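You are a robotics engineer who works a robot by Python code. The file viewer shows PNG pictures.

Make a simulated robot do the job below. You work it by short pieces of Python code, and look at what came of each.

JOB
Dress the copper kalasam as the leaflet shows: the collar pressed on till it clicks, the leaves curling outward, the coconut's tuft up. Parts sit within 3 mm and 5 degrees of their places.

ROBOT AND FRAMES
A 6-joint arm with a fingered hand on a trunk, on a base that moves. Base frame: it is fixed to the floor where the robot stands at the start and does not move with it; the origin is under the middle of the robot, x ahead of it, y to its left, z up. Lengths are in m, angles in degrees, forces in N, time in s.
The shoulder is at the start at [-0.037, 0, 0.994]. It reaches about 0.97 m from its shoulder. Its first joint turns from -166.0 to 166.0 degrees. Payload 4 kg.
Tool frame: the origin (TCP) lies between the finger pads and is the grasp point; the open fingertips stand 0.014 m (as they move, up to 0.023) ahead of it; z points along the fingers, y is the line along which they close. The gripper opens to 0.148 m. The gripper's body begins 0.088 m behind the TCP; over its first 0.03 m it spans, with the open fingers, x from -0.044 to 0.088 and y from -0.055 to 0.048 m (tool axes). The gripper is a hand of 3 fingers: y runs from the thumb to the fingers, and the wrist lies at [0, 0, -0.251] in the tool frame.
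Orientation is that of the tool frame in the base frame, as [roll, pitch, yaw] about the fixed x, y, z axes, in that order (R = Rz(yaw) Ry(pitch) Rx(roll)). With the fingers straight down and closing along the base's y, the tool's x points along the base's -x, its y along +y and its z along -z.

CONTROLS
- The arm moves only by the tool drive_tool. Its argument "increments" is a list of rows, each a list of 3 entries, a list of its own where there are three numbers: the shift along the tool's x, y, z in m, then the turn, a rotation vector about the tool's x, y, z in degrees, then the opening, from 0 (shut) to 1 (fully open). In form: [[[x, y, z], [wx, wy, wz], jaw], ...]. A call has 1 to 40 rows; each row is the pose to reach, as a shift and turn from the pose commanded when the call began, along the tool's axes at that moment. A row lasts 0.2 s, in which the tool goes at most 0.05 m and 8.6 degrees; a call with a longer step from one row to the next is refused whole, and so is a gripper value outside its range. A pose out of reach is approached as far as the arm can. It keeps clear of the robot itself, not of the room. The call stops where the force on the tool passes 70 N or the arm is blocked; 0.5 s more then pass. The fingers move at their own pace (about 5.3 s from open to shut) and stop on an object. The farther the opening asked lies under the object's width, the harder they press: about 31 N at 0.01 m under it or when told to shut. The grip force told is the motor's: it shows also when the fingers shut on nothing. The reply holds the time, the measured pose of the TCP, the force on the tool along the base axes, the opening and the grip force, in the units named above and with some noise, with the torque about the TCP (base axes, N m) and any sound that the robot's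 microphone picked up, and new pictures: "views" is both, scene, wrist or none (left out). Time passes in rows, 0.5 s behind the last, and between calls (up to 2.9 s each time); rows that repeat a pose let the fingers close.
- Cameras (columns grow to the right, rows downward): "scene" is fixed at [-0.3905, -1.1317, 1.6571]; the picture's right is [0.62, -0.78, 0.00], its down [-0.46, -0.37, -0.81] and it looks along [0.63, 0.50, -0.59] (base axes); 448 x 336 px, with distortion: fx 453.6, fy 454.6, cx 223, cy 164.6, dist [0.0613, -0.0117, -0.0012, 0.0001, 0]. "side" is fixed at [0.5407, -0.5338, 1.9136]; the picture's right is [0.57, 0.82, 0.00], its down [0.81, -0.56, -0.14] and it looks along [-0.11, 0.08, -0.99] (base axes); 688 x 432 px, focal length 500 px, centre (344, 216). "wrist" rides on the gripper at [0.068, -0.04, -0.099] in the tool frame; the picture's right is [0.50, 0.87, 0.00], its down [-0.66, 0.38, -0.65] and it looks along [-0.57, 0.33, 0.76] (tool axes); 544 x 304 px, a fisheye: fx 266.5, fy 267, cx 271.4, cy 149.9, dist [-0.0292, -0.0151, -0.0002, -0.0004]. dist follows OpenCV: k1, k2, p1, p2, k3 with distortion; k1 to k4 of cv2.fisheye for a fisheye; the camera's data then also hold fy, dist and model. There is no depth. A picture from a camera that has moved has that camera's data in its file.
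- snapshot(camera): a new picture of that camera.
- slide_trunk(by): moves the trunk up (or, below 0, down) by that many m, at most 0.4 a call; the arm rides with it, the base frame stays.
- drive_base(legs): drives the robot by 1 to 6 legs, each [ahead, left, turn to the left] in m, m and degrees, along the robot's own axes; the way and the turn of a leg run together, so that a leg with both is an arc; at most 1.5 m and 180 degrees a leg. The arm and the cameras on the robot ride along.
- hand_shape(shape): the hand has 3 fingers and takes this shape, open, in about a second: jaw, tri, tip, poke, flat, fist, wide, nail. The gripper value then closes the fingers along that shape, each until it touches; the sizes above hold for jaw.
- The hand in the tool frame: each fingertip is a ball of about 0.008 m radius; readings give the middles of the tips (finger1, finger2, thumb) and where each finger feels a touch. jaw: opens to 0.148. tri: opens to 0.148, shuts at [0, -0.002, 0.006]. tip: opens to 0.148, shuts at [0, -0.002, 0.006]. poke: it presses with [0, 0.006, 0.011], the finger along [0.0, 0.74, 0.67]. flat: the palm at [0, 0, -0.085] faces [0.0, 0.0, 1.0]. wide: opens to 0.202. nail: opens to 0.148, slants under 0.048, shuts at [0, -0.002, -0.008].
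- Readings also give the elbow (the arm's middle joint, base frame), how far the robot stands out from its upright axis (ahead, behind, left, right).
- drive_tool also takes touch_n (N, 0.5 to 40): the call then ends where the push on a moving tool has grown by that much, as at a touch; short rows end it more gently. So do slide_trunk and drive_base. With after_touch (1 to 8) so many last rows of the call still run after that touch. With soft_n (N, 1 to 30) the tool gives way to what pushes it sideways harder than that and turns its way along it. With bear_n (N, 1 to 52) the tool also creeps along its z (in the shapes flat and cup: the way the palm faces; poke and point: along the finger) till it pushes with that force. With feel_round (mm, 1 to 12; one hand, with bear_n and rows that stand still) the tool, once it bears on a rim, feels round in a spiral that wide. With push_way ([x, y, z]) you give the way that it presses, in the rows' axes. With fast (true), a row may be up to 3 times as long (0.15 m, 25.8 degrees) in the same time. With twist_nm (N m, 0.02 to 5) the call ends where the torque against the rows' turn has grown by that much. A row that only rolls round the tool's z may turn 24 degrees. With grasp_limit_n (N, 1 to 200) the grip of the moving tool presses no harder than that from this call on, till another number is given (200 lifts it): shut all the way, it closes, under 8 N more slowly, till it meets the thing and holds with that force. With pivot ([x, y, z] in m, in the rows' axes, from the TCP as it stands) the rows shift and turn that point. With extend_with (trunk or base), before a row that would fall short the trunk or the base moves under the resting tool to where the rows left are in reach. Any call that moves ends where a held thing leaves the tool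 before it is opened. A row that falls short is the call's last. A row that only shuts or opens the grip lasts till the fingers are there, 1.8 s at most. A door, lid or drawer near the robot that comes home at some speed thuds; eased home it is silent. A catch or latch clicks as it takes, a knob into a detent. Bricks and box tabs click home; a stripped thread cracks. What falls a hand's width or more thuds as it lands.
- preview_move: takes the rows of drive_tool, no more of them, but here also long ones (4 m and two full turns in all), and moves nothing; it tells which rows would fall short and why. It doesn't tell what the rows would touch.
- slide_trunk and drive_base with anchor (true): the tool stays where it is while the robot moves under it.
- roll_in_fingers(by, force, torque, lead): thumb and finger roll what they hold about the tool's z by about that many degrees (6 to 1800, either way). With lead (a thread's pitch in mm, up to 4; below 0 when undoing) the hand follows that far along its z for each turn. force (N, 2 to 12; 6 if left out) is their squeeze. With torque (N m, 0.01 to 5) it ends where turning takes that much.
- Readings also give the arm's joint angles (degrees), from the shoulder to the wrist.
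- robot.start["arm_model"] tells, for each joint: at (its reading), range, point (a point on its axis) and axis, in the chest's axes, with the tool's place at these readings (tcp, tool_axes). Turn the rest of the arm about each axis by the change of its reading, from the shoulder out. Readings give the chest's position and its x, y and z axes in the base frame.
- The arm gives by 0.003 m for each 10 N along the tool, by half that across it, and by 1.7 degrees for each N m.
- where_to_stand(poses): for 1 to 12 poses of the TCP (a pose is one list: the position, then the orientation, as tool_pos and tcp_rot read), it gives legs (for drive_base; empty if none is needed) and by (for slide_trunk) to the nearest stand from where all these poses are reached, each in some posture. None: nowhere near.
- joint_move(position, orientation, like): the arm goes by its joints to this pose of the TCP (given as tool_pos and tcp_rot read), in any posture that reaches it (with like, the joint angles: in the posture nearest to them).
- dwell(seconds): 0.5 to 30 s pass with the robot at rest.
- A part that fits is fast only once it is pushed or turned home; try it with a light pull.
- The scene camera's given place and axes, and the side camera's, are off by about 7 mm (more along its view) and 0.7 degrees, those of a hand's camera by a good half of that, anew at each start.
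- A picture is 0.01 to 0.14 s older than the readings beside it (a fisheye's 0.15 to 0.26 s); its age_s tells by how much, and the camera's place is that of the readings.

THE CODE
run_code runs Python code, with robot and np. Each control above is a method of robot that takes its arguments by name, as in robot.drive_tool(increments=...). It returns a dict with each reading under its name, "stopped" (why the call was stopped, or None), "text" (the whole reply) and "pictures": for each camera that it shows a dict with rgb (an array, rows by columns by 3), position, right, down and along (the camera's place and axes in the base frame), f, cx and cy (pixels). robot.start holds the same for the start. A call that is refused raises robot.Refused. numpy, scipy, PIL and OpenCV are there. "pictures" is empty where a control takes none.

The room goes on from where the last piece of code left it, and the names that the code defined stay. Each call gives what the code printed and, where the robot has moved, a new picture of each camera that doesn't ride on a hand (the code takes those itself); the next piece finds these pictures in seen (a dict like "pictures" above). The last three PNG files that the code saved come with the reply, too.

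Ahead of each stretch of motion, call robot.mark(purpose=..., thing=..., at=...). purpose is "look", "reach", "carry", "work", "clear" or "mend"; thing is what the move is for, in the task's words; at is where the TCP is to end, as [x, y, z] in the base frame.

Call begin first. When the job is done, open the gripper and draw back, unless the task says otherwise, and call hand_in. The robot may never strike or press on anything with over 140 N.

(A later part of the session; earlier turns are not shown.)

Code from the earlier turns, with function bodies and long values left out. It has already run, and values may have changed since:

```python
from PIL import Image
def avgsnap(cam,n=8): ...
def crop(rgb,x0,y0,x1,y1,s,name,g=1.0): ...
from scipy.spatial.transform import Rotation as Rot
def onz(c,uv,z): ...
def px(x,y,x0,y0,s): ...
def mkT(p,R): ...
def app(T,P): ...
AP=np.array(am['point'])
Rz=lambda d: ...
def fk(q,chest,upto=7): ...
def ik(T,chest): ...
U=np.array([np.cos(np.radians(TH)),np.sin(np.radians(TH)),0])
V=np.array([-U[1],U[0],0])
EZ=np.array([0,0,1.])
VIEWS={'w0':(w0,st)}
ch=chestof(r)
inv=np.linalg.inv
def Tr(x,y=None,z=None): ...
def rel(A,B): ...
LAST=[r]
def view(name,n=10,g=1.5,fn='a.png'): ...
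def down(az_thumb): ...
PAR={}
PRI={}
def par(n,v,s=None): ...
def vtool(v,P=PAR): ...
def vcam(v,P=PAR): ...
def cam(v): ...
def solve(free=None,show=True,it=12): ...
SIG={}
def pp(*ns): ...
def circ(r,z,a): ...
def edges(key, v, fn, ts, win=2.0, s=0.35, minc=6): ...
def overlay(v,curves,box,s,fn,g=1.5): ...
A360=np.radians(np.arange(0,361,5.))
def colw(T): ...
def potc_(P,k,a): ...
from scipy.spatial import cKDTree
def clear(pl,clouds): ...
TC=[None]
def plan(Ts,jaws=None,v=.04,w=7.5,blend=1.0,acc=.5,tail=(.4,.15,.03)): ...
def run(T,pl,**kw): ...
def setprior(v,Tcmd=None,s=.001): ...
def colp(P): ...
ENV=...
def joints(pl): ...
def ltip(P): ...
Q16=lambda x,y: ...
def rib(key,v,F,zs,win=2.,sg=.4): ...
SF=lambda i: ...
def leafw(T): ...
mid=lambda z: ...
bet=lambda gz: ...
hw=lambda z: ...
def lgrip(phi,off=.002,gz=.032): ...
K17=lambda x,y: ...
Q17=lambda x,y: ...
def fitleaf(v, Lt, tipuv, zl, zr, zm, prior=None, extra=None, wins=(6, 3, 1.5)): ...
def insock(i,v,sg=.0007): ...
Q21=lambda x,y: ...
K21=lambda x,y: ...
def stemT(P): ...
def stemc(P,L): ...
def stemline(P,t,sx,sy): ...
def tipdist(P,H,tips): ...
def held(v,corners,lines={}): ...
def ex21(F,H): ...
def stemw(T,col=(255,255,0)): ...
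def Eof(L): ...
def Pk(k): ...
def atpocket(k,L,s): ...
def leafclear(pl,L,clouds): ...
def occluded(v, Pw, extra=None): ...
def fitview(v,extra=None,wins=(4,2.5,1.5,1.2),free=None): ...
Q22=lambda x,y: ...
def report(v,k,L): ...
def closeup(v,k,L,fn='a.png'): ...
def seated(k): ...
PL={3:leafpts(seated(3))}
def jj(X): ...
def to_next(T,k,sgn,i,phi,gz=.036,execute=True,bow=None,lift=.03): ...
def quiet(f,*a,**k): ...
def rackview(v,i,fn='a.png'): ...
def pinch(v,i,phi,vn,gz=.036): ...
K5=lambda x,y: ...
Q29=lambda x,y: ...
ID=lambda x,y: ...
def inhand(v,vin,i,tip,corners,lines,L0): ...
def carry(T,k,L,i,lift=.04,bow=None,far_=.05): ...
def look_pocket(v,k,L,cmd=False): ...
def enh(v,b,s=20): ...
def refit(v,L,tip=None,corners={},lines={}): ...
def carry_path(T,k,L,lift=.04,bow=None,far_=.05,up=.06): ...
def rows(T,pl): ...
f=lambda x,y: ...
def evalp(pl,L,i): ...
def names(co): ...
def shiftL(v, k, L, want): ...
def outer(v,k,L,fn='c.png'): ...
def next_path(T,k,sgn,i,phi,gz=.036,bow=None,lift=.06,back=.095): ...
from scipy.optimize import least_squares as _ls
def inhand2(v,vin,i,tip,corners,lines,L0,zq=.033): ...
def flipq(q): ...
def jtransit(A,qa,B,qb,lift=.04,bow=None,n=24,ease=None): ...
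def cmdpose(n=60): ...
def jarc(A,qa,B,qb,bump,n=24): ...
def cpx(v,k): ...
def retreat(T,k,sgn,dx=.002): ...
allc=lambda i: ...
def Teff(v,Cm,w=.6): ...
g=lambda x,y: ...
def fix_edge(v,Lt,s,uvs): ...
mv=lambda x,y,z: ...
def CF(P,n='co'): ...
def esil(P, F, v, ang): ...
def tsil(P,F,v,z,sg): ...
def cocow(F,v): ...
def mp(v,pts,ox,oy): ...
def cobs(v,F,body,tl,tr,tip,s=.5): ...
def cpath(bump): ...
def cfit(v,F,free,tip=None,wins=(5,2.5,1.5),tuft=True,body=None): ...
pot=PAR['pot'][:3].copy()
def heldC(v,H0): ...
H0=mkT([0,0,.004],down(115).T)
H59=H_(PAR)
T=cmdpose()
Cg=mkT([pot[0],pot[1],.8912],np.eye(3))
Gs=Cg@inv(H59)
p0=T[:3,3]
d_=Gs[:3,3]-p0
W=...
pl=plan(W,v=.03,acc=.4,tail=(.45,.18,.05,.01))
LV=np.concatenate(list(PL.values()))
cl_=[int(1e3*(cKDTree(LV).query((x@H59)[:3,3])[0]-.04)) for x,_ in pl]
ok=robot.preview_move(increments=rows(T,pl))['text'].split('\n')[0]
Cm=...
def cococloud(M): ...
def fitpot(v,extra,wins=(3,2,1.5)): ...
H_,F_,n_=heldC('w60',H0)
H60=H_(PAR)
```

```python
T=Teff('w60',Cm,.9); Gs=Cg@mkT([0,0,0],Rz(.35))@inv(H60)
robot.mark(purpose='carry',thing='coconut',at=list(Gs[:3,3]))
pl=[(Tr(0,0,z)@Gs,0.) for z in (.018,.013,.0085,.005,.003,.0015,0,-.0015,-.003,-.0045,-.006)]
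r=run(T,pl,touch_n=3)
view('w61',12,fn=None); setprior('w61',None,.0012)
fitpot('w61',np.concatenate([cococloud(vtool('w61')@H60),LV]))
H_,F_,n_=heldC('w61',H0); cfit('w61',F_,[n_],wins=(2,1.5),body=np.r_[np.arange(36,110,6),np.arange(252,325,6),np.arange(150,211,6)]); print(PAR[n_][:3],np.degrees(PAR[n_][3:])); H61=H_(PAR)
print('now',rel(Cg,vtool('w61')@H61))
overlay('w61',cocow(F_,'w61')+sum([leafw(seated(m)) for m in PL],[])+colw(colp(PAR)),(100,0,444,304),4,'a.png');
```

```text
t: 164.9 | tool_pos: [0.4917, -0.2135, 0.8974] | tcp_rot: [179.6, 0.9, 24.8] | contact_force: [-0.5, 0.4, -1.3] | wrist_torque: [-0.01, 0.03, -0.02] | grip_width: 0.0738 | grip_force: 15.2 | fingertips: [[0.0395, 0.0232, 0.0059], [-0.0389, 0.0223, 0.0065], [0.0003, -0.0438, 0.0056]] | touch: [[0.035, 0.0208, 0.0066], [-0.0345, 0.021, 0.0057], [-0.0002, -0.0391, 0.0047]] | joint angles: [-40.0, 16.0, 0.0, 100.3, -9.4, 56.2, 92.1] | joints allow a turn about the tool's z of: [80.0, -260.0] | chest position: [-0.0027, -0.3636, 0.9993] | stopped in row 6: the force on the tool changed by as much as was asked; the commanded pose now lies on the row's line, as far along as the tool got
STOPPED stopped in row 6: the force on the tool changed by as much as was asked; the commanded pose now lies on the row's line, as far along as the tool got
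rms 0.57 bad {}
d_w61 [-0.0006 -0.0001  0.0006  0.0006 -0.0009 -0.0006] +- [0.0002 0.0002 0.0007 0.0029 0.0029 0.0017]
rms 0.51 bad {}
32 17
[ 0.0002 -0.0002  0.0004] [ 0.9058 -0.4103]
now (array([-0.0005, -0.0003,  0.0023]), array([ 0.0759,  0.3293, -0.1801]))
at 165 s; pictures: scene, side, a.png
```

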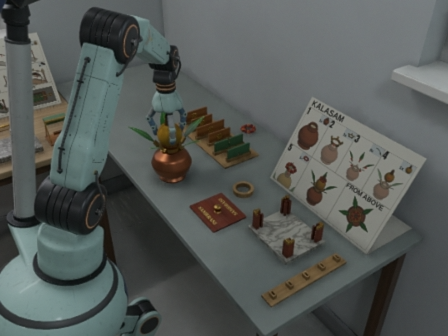

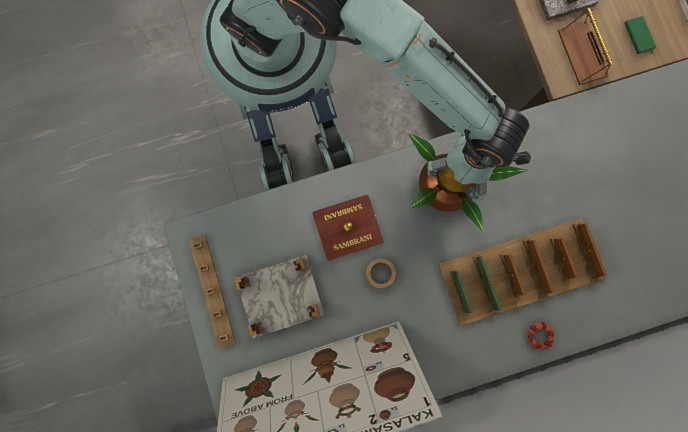

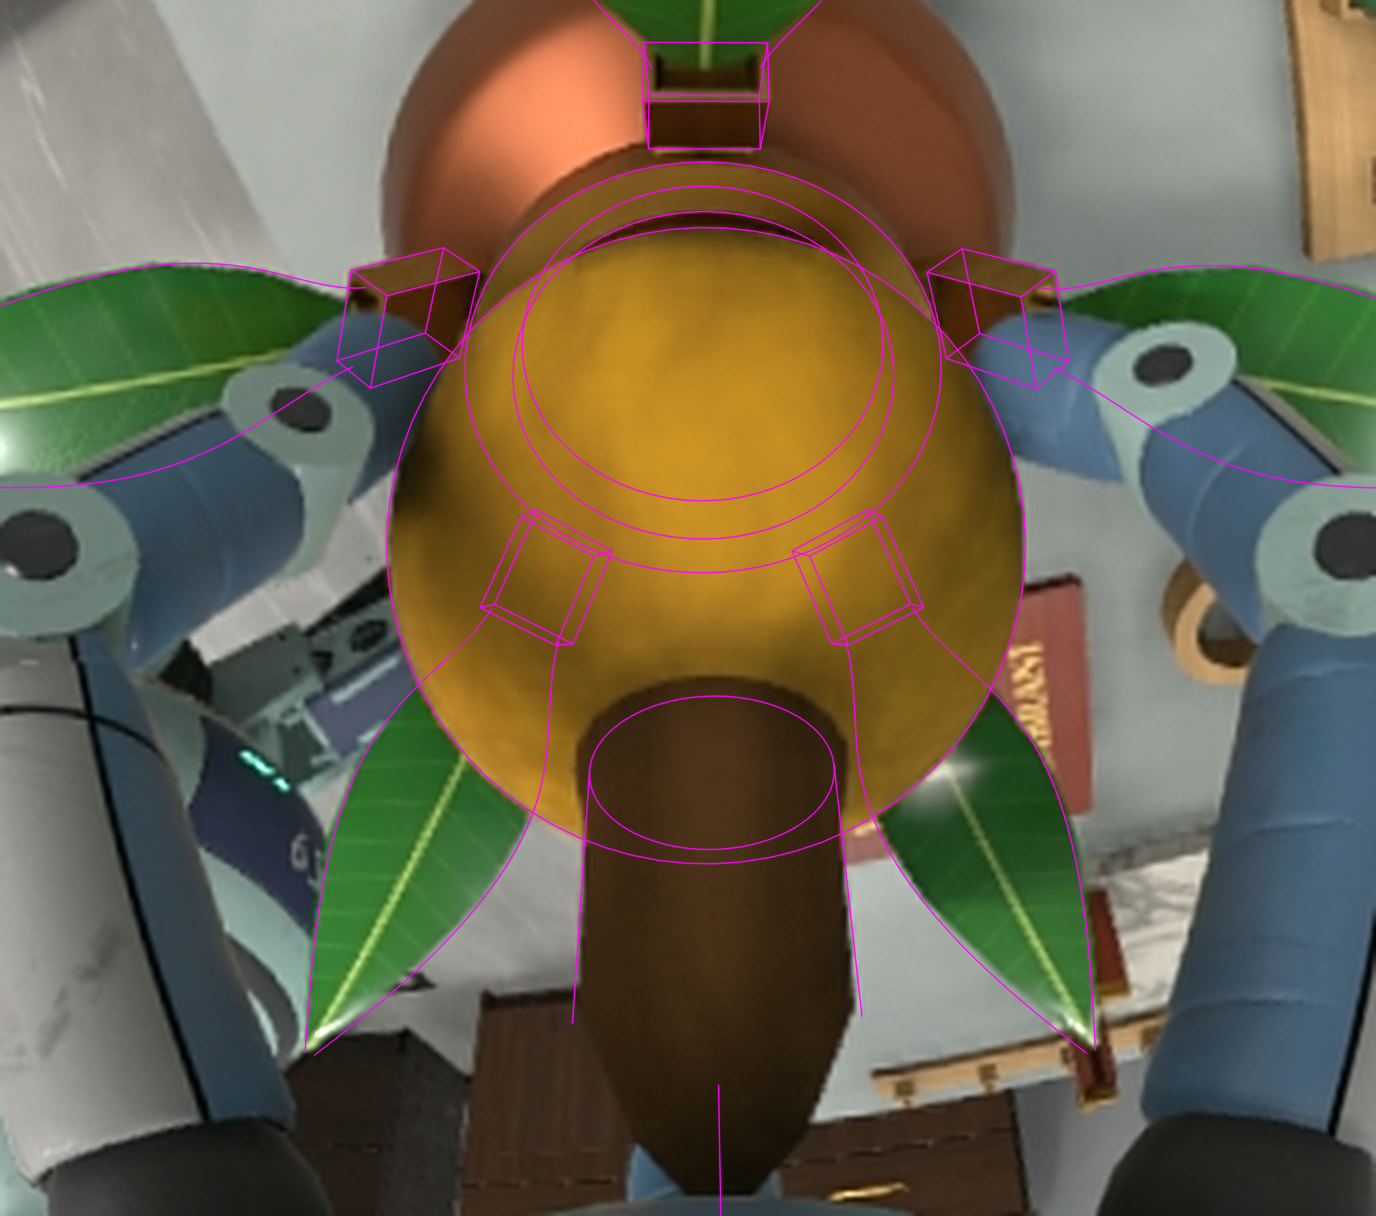

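```python
T=vtool('w61')
r=run(T,[(T,0.)]*4,bear_n=2.)
print(r['text'][-400:])
view('w62',12,fn=None); setprior('w62',None,.0012)
fitpot('w62',np.concatenate([cococloud(vtool('w62')@H60),LV]))
H_,F_,n_=heldC('w62',H0); cfit('w62',F_,[n_],wins=(2,1.5),body=np.r_[np.arange(36,110,6),np.arange(252,325,6),np.arange(150,211,6)]); print(PAR[n_][:3],np.degrees(PAR[n_][3:])); H62=H_(PAR)
print('now',rel(Cg,vtool('w62')@H62))
```

```text
t: 165.9 | tool_pos: [0.4915, -0.2135, 0.8972] | tcp_rot: [179.6, 0.9, 24.8] | contact_force: [0.1, 1.7, 0.0] | mean force: [0.59, 0.99, -0.97] | wrist_torque: [-0.01, -0.03, 0.02] | grip_width: 0.0738 | grip_force: 15.3 | fingertips: [[0.0395, 0.0232, 0.0059], [-0.0389, 0.0223, 0.0065], [0.0003, -0.0438, 0.0056]] | touch: [[0.0355, 0.0197, 0.0053], [-0.0356, 0.0213, 0.0063], [0.0001, -0.039, 0.0043]] | joint angles: [-40.0, 16.0, 0.0, 100.4, -9.4, 56.0, 92.1] | joints allow a turn about the tool's z of: [80.0, -260.0] | chest position: [-0.0027, -0.3635, 0.9993]
0.0, 16.0, 0.0, 100.4, -9.4, 56.0, 92.1]
elbow: [0.2192, -0.3391, 1.3166]
joints allow a turn about the tool's z of: [80.0, -260.0]
trunk travel left (down, up): [-0.143, 0.174]
robot x, y, heading: [0.0599, -0.3825, -18.4]
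stands out: [0.434, 0.316, 0.402, 0.26]
chest position: [-0.0027, -0.3635, 0.9993]
chest axes: [[0.9323, -0.3024, -0.1986], [0.3085, 0.9512, -0.0001], [0.189, -0.0612, 0.9801]]
rms 0.48 bad {}
d_w62 [-0.0007 -0.0001  0.0006  0.0002 -0.0009 -0.0002] +- [0.0002 0.0002 0.0007 0.0029 0.0029 0.0016]
rms 0.52 bad {}
33 17
[ 0.0003 -0.0001  0.0004] [ 0.9553 -0.4888]
now (array([-0.0007, -0.0003,  0.0021]), array([ 0.1421,  0.1931, -0.2005]))
at 166 s; pictures: scene, side
```

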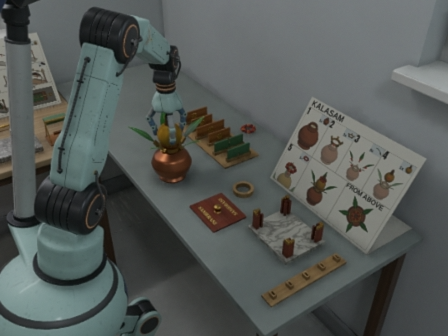

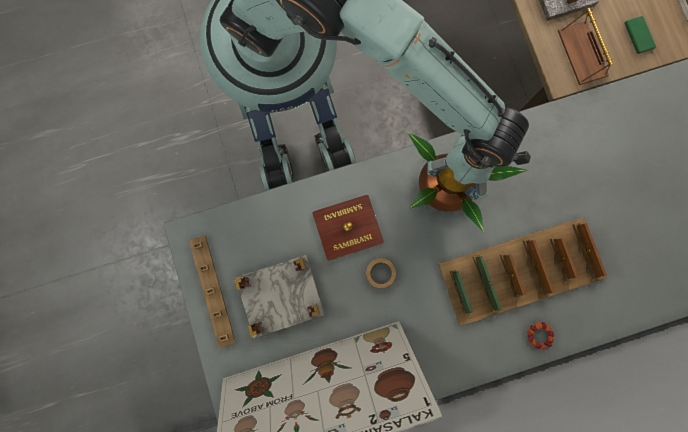

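```python
T=vtool('w62')
T2=Tr(.0005,.0007,-.0009)@T
r=run(T,[(T2,0.)]*3)
view('w63',12,fn=None); setprior('w63',None,.0012)
fitpot('w63',np.concatenate([cococloud(vtool('w63')@H60),LV]))
H_,F_,n_=heldC('w63',H0); cfit('w63',F_,[n_],wins=(2,1.5),body=np.r_[np.arange(36,110,6),np.arange(252,325,6),np.arange(150,211,6)]); print(PAR[n_][:3],np.degrees(PAR[n_][3:])); H63=H_(PAR)
print('now',rel(Cg,vtool('w63')@H63))
```

```text
t: 166.6 | tool_pos: [0.4915, -0.2126, 0.8968] | tcp_rot: [179.5, 1.0, 24.8] | contact_force: [0.9, 0.9, 2.5] | mean force: [1.01, 0.89, 2.21] | wrist_torque: [-0.06, 0.04, 0.01] | grip_width: 0.0738 | grip_force: 14.1 | fingertips: [[0.0395, 0.0232, 0.0059], [-0.0389, 0.0223, 0.0065], [0.0003, -0.0438, 0.0056]] | touch: [[0.0353, 0.0203, 0.0059], [-0.0345, 0.0211, 0.0057], [0.0003, -0.0391, 0.0053]] | joint angles: [-40.0, 16.1, 0.0, 100.2, -9.5, 56.1, 92.2] | joints allow a turn about the tool's z of: [80.0, -260.0] | chest position: [-0.0028, -0.3636, 0.9993]
rms 0.61 bad {}
d_w63 [-0.0009 -0.0003 -0.0002  0.0007 -0.0009  0.0003] +- [0.0002 0.0002 0.0007 0.0029 0.0029 0.0016]
rms 0.53 bad {}
33 17
[ 0.0003 -0.0002  0.0006] [ 0.7038 -0.242 ]
now (array([-0.0005, -0.    ,  0.0015]), array([-0.0716,  0.5149, -0.2705]))
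at 167 s; pictures: scene, side
```

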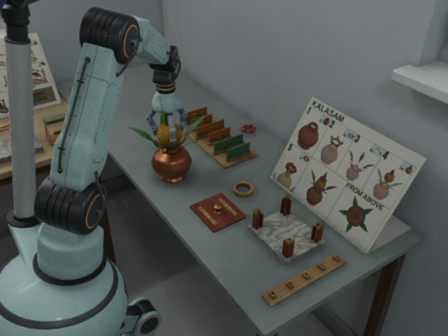

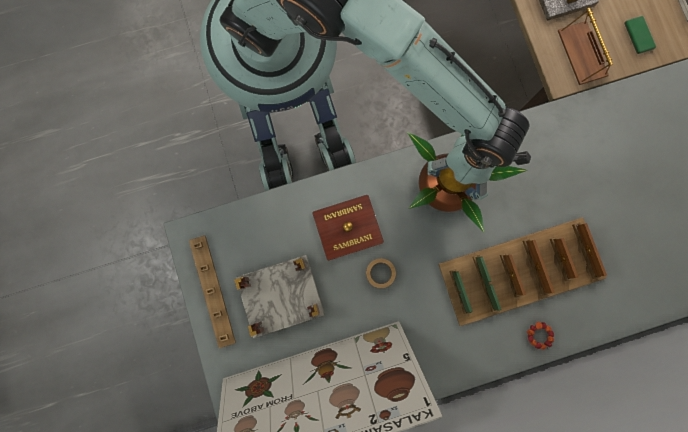

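```python
T=vtool('w63')
robot.mark(purpose='clear',thing='coconut',at=list((Tr(0,0,.13)@T)[:3,3]))
r=run(T,[(T,.6)]*2)
view('w64',12,fn=None); setprior('w64',None,.0012)
fitpot('w64',np.concatenate([cococloud(vtool('w64')@H60),LV]))
H_,F_,n_=heldC('w64',H0); cfit('w64',F_,[n_],wins=(5,2,1.5),body=np.r_[np.arange(36,110,6),np.arange(252,325,6),np.arange(150,211,6)]); print(PAR[n_][:3],np.degrees(PAR[n_][3:])); H64=H_(PAR)
print('now',rel(Cg,vtool('w64')@H64))
overlay('w64',cocow(F_,'w64')+[app(F_(PAR),circ(*PAR['ct'],A360))]+sum([leafw(seated(m)) for m in PL],[])+colw(colp(PAR)),(100,0,444,304),4,'a.png');
```

```text
t: 168.2 | tool_pos: [0.4914, -0.2126, 0.8972] | tcp_rot: [179.6, 0.9, 24.8] | contact_force: [-1.2, -0.5, 0.5] | mean force: [0.32, 0.37, -0.21] | wrist_torque: [0.02, 0.01, -0.02] | grip_width: 0.0886 | grip_force: 0.1 | fingertips: [[0.0445, 0.0258, 0.0058], [-0.0456, 0.0262, 0.0064], [-0.0003, -0.0533, 0.0057]] | joint angles: [-40.0, 16.1, 0.0, 100.3, -9.4, 56.1, 92.1] | joints allow a turn about the tool's z of: [80.0, -260.0] | chest position: [-0.0028, -0.3636, 0.9993]
rms 0.76 bad {}
d_w64 [-0.0011 -0.0002  0.0005 -0.0001 -0.0007 -0.0019] +- [0.0002 0.0002 0.0006 0.0028 0.0029 0.0015]
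rms 0.82 bad {}
35 17
[ 0.0009  0.0003 -0.0002] [0.0906 0.3248]
now (array([-0.0001,  0.0002,  0.0005]), array([-0.6331,  1.0068, -0.1563]))
at 168 s; pictures: scene, side, a.png
```

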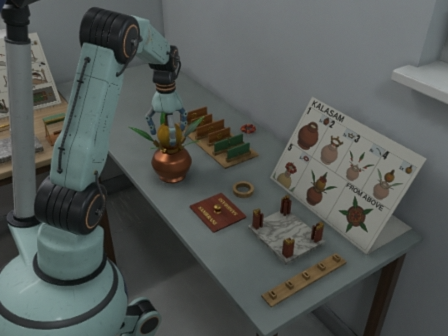

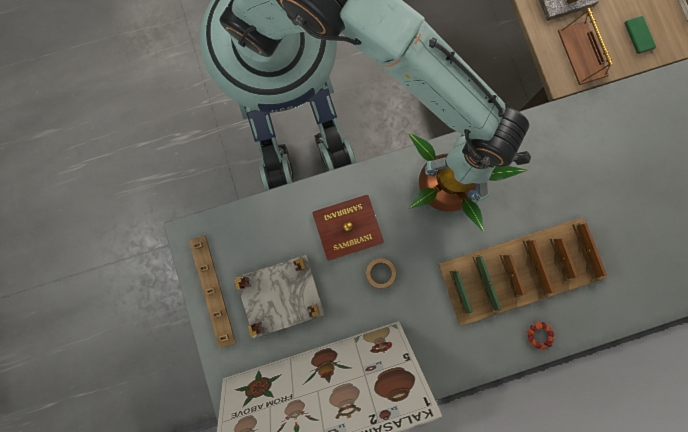

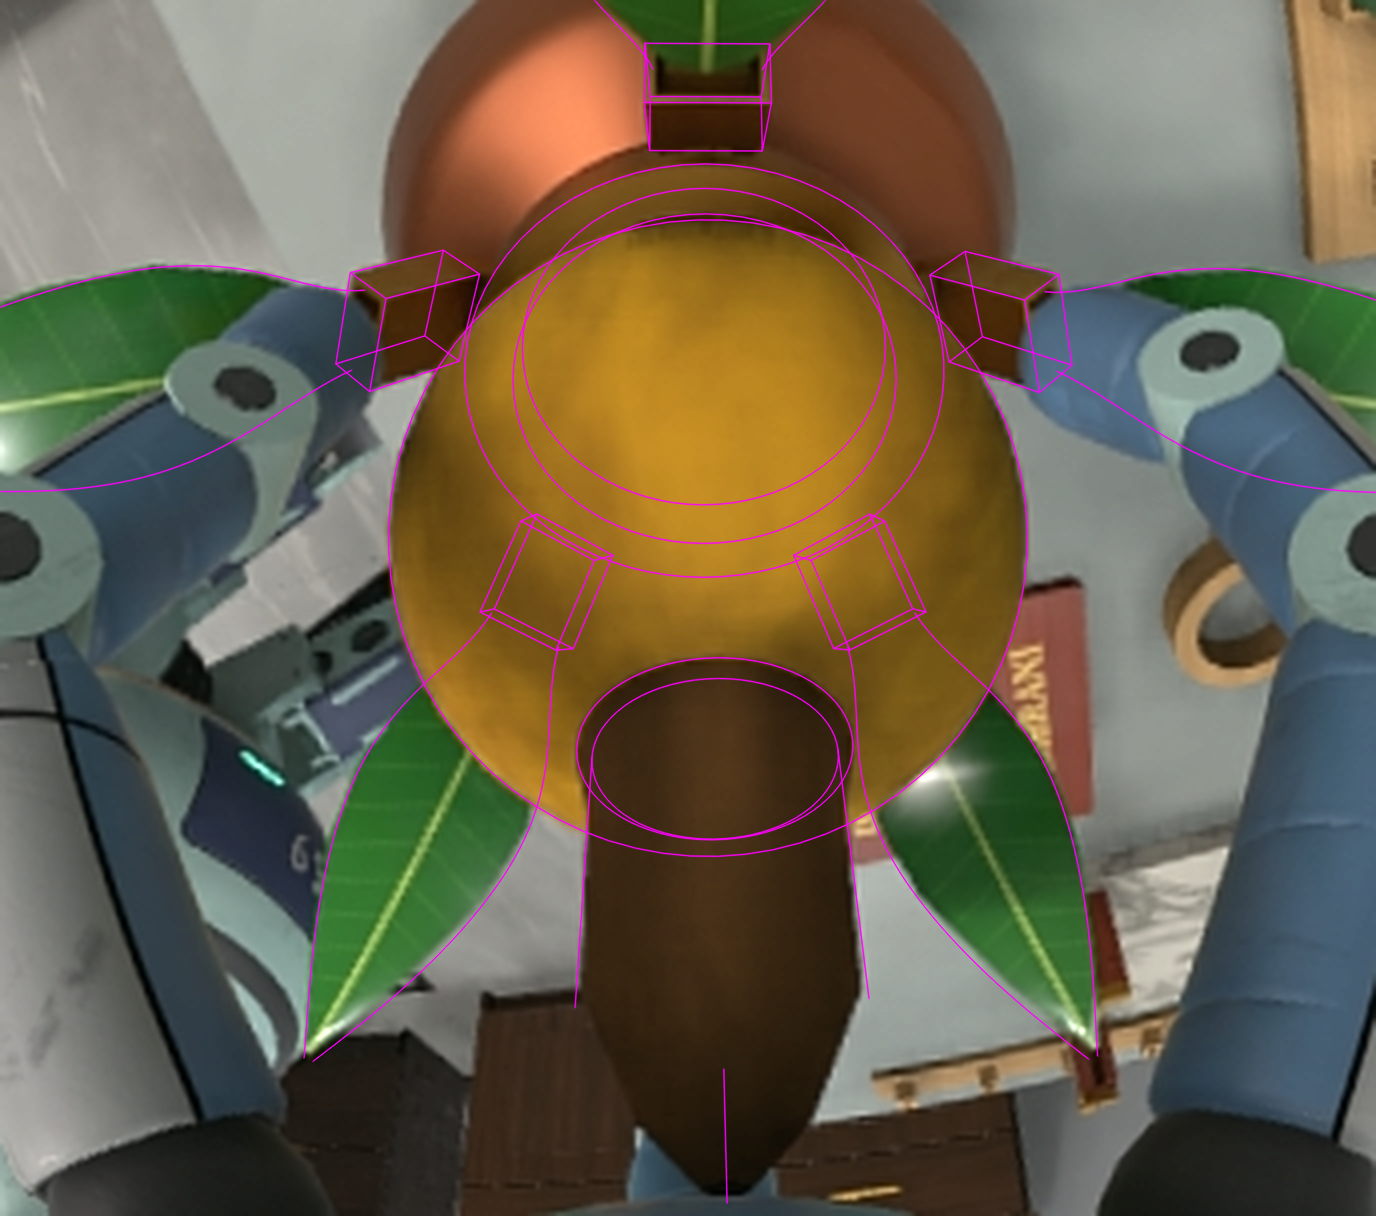

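```python
Cs=vtool('w64')@H64
print({v_:VIEWS[v_][1]['stands out'] for v_ in ('w0','w36','w44','w51','w58','w64')})
print({k:robot.start[k] for k in('chest position','chest axes','robot x, y, heading','trunk travel left (down, up)')})
pr=PAR['p_ring']; print(pr@U,pr@V)
def pose6(T): return [*T[:3,3],*Rot.from_matrix(T[:3,:3]).as_euler('xyz',degrees=True)]
Gr=mkT([pr[0],pr[1],.744],down(162))
print(robot.where_to_stand(poses=[pose6(Gr),pose6(Tr(0,0,.12)@Gr),pose6(mkT([.491,-.213,.937],down(140))),pose6(mkT([.491,-.213,1.03],down(140)))])['text'])
VIEWS['s64']=(avgsnap('side',16),None); VIEWS['c64']=(avgsnap('scene',16),None)
UV=lambda u,v,z:u*U+v*V+z*EZ
ln=lambda a,b:np.linspace(a,b,30)
cur=[ln(UV(.414,-.75,.73),UV(.414,.8,.73)),ln(UV(1.0,-.75,.73),UV(1.0,.8,.73)),ln(UV(.414,.272,.73),UV(-.2,.272,.73))]
overlay('s64',cur,(0,0,688,432),2,'a.png',1.4); overlay('c64',cur,(0,0,448,336),3,'b.png',1.8)
overlay('c0',cur,(0,0,448,336),3,'c.png',1.8);
```

```text
{'w0': [0.402, 0.316, 0.354, 0.26], 'w36': [0.509, 0.316, 0.354, 0.522], 'w44': [0.452, 0.316, 0.354, 0.493], 'w51': [0.4, 0.316, 0.354, 0.315], 'w58': [0.584, 0.316, 0.354, 0.26], 'w64': [0.437, 0.316, 0.403, 0.26]}
{'chest position': [-0.0654, 0.0011, 0.9997], 'chest axes': [[0.9801, 0.0, -0.1986], [0.0, 1.0, 0.0], [0.1986, 0.0, 0.9801]], 'robot x, y, heading': [-0.0018, 0.0028, -0.0], 'trunk travel left (down, up)': [-0.143, 0.174]}
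0.9265865397393025 0.04561508429159425
legs: [[0.15, 0.3, 0.0]]
by: 0.0
at 168 s; pictures: scene, side, a.png, b.png, c.png
```

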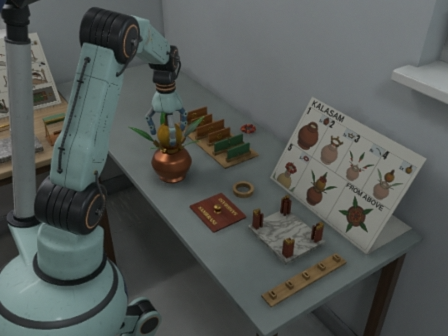

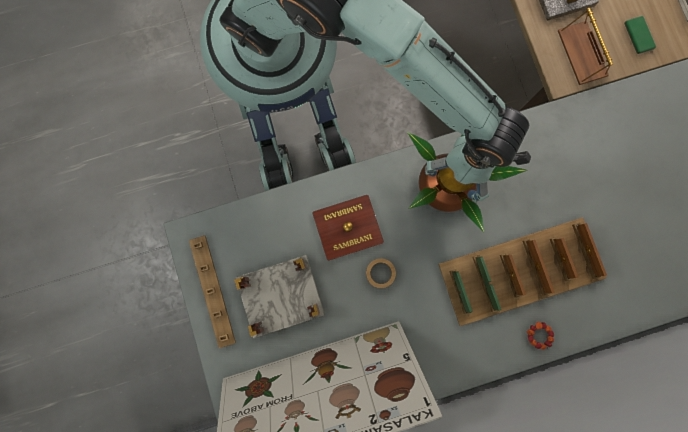

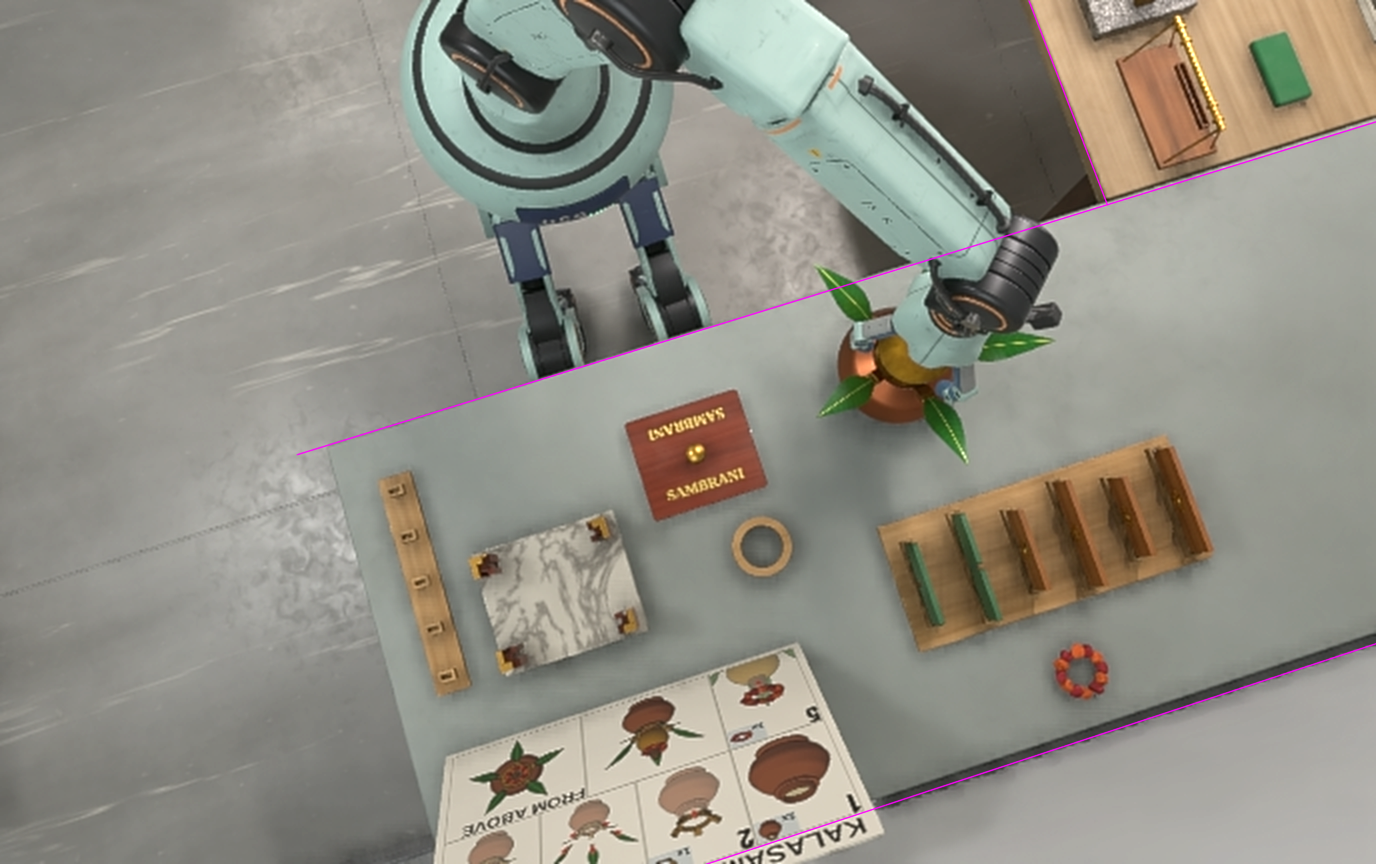

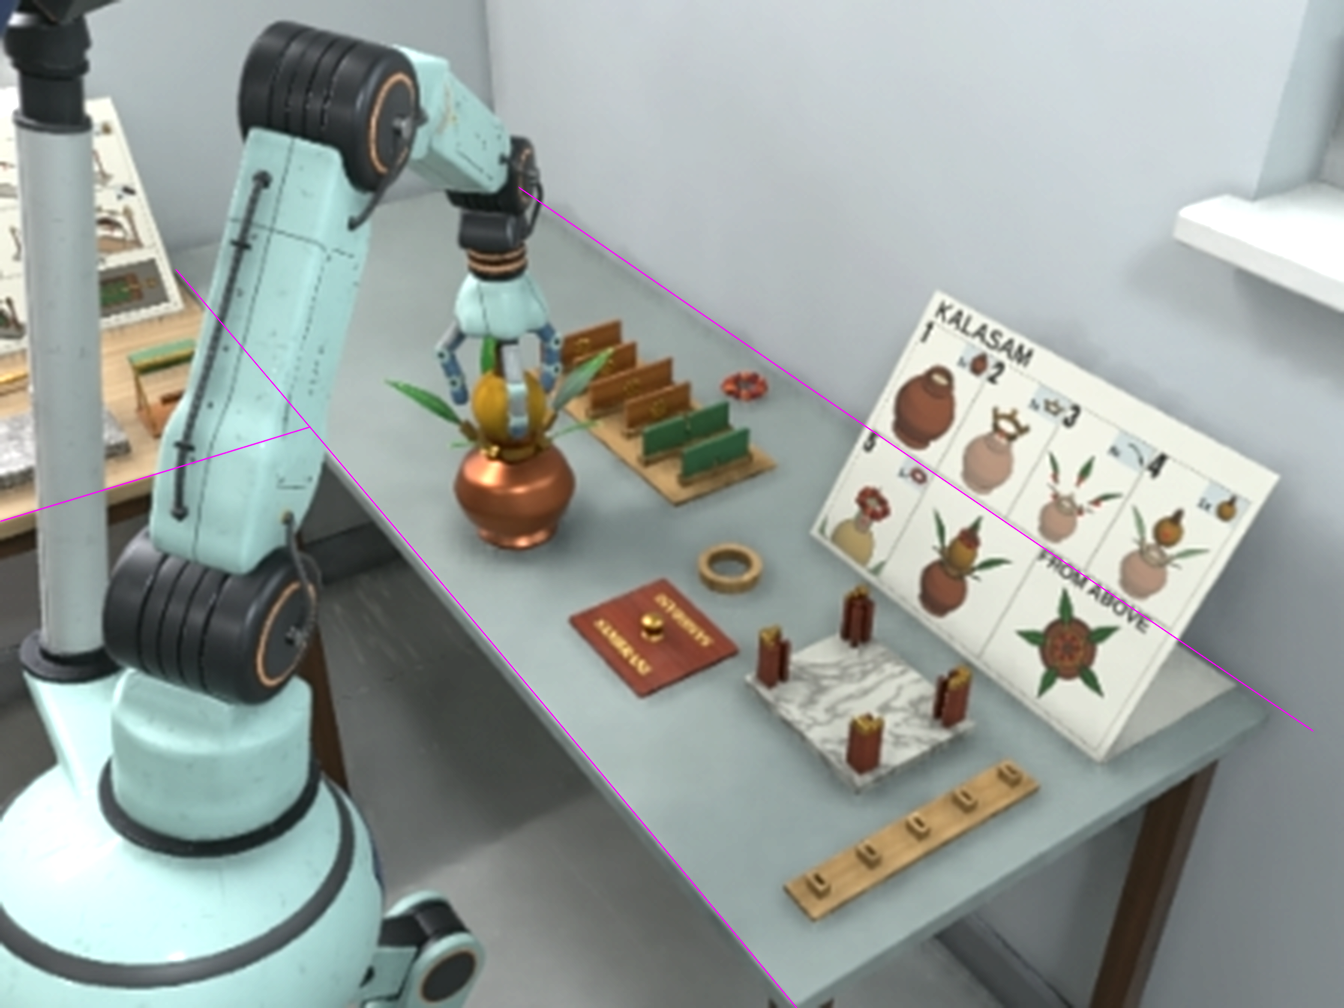

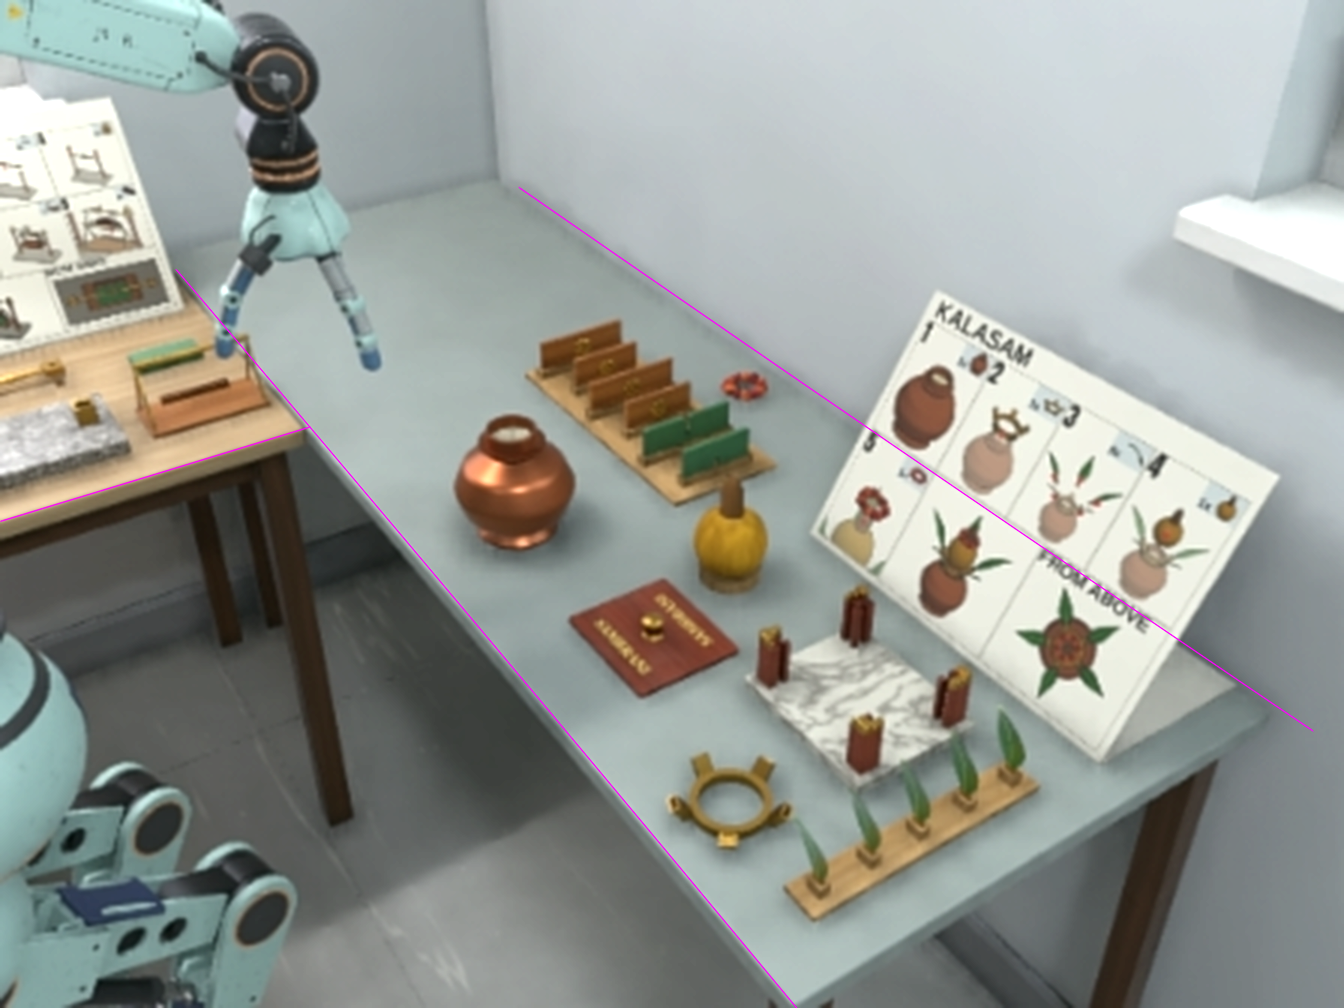

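```python
cs_,cc_=cam('s64'),cam('c64')
for nm,q_ in (('skirting foot',onz(cc_,px(960,960,0,0,3),0.)),('skirting foot2',onz(cc_,px(1015,1003,0,0,3),0.)),('wood leg foot',onz(cc_,px(332,824,0,0,3),0.)),('wood leg foot',onz(cc_,px(352,818,0,0,3),0.)),('band top at z=.09',onz(cs_,px(1150,718,0,0,2),.09))): print(nm,round(q_@U,3),round(q_@V,3))
sh=app(ch,AP[1]); bx=np.r_[LAST[0]['robot x, y, heading'][:2],0]; print('shoulder',sh@U,sh@V,sh[2],'base',bx@U,bx@V)
def rayof(c,uv):
    a=onz(c,uv,0.); b=onz(c,uv,1.); d=a-b; return b,d/np.linalg.norm(d)
RS=[rayof(cs_,px(x,y,0,0,2)) for x,y in ((401,80),(412,135),(450,190),(520,223),(590,215),(640,180),(668,130),(415,15))]+[rayof(cc_,px(x,y,0,0,3)) for x,y in ((350,800),(378,860),(385,905),(370,965),(345,1003),(30,785))]
s_=_ls(lambda x:[np.linalg.norm(np.cross(x[:3]-o,d))-x[3] for o,d in RS],[*sh[:2],.7,.15]); bel=s_.x; print('belly',bel[:3]@U,bel[:3]@V,bel[2:],s_.fun.round(3),'front ahead of base',bel[:3]@U+bel[3]-bx@U)
def armpts(q,ch_):
    S=app(ch_,AP[1]); E=app(fk(q,ch_,3),AP[3]); Wr=app(fk(q,ch_,5),AP[5]); return S,E,Wr
def armw(q,ch_,v,r1=.05,r2=.065):
    S,E,Wr=armpts(q,ch_); out=[]; cpos=vcam(v)[:3,3]
    for a,b in((S,E),(E,Wr)):
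        n=np.cross(b-a,(a+b)/2-cpos); n/=np.linalg.norm(n); out+=[np.linspace(a+s*n*r1,b+s*n*r1,10) for s in(-1,0,1)]
    ax=np.cross(E-S,Wr-E); ax/=np.linalg.norm(ax); e1=(E-S)/np.linalg.norm(E-S); e2=np.cross(ax,e1)
    for c,rr in((S,r2),(E,r2),(Wr,.045)): out+=[c+s*ax+rr*(np.cos(A360)[:,None]*e1+np.sin(A360)[:,None]*e2) for s in(-.06,.06)]
    return out
overlay('c21',armw(np.array(VIEWS['w21'][1]['joint angles']),ch,'c21'),(0,60,448,336),3,'a.png',1.8)
for du,dv in ((.115,.255),(.125,.22),(.13,.26)):
    ch2=Tr(du*U+dv*V)@ch; q_,d_=ik(Gr,ch2); S,E,Wr=armpts(q_,ch2); tipw=app(Cs,[0,0,.082])
    seg=np.r_[np.linspace(S,E,50),np.linspace(E,Wr,50)]
    print((du,dv),q_.round(0),round(d_,3),'elbow',E.round(3),'tuft to arm axis',np.linalg.norm(seg-tipw,axis=1).min().round(3),'to elbow',np.linalg.norm(E-tipw).round(3),'| pot',ik(mkT([.491,-.213,.937],down(162)),ch2)[0].round(0),ik(mkT([.491,-.213,1.03],down(162)),ch2)[0].round(0))
crop(VIEWS['s64'][0]['rgb'],521,315,561,355,20,'b.png',1.6);
```

```text
skirting foot 0.997 -0.415
skirting foot2 1.012 -0.506
wood leg foot 0.353 0.308
wood leg foot 0.383 0.302
band top at z=.09 1.177 0.348
shoulder 0.1376429291461587 -0.34883744695927577 0.993045 base 0.17335706853108984 -0.3461814362300599
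belly 0.0495408661516263 -0.3485933997778436 [0.7022 0.1666] [ 0.002  0.002  0.003  0.001 -0.     0.002  0.004  0.002 -0.002  0.     0.003 -0.002 -0.009 -0.005] front ahead of base 0.04278388683825285
(0.115, 0.255) [-12.  55.   0.  48.  -3.  65.  13.] 0.688 elbow [ 0.569 -0.208  1.106] tuft to arm axis 0.105 to elbow 0.153 | pot [-10. -19.   0. 136.  -2.  52.  11.] [-11. -25.   0. 125.  -2.  70.  11.]
(0.125, 0.22) [-15.  55.   0.  49.  -3.  65.  16.] 0.686 elbow [ 0.568 -0.227  1.109] tuft to arm axis 0.105 to elbow 0.156 | pot [-19. -19.   0. 136.  -5.  52.  21.] [-20. -25.   0. 125.  -4.  70.  21.]
(0.13, 0.26) [-12.  52.   0.  56.  -3.  61.  13.] 0.673 elbow [ 0.577 -0.209  1.128] tuft to arm axis 0.115 to elbow 0.176 | pot [ -9. -22.   0. 138.  -2.  52.  11.] [-10. -28.   0. 127.  -2.  70.  11.]
at 168 s; pictures: a.png, b.png
```

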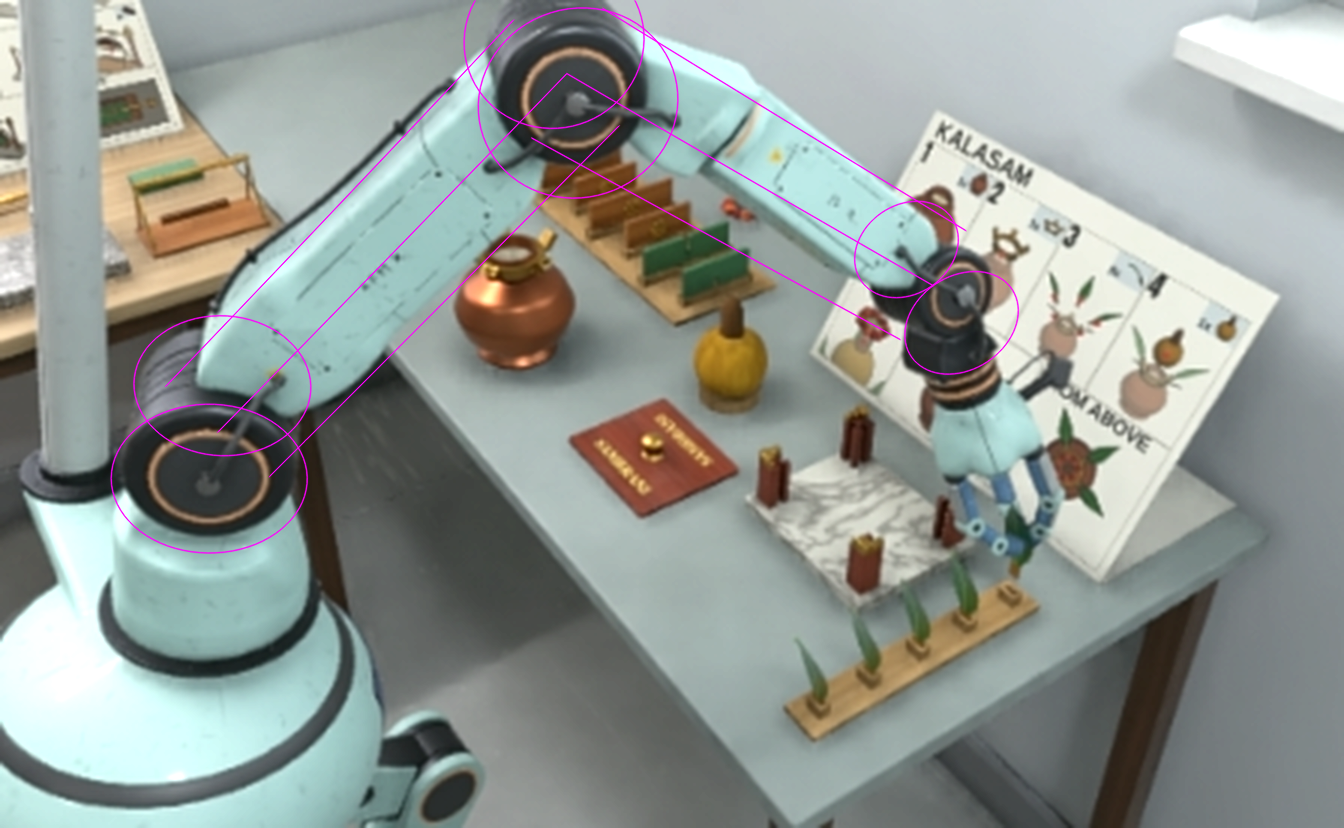

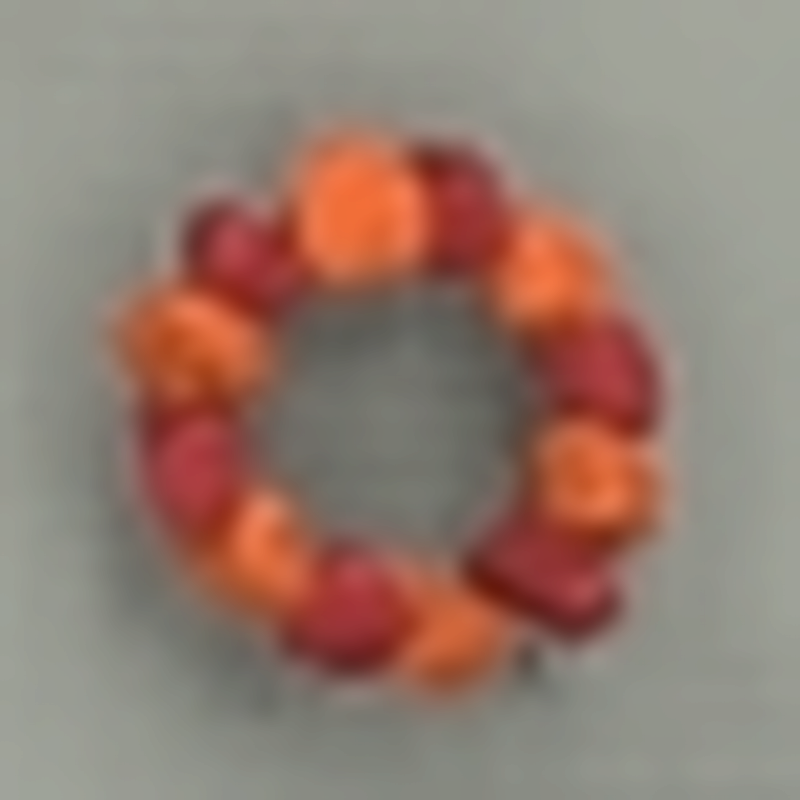

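```python
T=cmdpose(); p0=T[:3,3]
W=[T,mkT(p0+[0,0,.05],T[:3,:3]),mkT(p0+[0,0,.125],down(120)),mkT(p0+[0,0,.155]+.04*U-.02*V,down(135)),mkT(p0+[0,0,.155]+.13*U-.08*V,down(160))]
pl=plan(W,[.6]*5,v=.03,w=8.,acc=.3,tail=(.5,.2,.04)); joints(pl)
COC=cococloud(Cs); clear(pl,{'placed':LV,'coco':COC,'leaflet':ENV['leaflet']})
print(robot.preview_move(increments=rows(T,pl))['text'].split('\n')[0])
robot.mark(purpose='clear',thing='coconut',at=list(W[-1][:3,3]))
r=run(T,pl)
VIEWS['s65']=(avgsnap('side',16),None); VIEWS['c65']=(avgsnap('scene',16),None)
def whole(tag,extra=[],fn='a.png'):
    ims=[]
    for v_,b_,s_ in (('s'+tag,(395,105,535,240),6),('c'+tag,(122,98,215,188),9)):
        i1=np.array(overlay(v_,cocow(lambda P:Cg,v_)+sum([leafw(seated(m)) for m in PL],[])+extra,b_,s_,None,1.5))[:810,:837]; i2=np.array(crop(VIEWS[v_][0]['rgb'],*b_,s_,None,1.5))[:810,:837]; ims.append(np.hstack([i1,i2]))
    Image.fromarray(np.vstack(ims)).save(fn)
whole('65')
```

```text
n 59 rms 0.29 cmd-reading (tool axes) [0.33 0.63 1.53] [-0.22  0.02 -0.2 ] tips [[45.0, 26.0, 6.0], [-45.0, 26.0, 6.0], [0.1, -53.0, 6.0]]
rows 14 min [-42.  10.   0.  66. -10.  57.  28.] max [-26.  20.   0. 100.  -5.  84.  92.] step [ 3.  2.  0.  4.  1.  4. 10.] reach 0.646
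placed [13, 24, 42, 65, 89, 109, 118, 122, 120, 118, 121, 124, 125, 126]
coco [6, 9, 21, 33, 37, 49, 56, 66, 69, 80, 100, 111, 116, 117]
leaflet [332, 337, 347, 359, 372, 379, 374, 359, 331, 303, 275, 261, 255, 254]
every row is in reach
t: 171.3 | tool_pos: [0.5912, -0.3287, 1.0499] | tcp_rot: [-179.8, -0.1, 70.1] | contact_force: [0.4, 0.9, -0.3] | wrist_torque: [-0.01, 0.03, 0.02] | grip_width: 0.0886 | grip_force: 0.0 | fingertips: [[0.0445, 0.0258, 0.0058], [-0.0456, 0.0262, 0.0064], [-0.0003, -0.0533, 0.0057]] | joint angles: [-25.5, 19.6, 0.0, 65.8, -4.8, 84.4, 27.5] | joints allow a turn about the tool's z of: [140.0, -200.0] | chest position: [-0.0028, -0.3636, 0.9993]
at 171 s; pictures: scene, side, a.png
```

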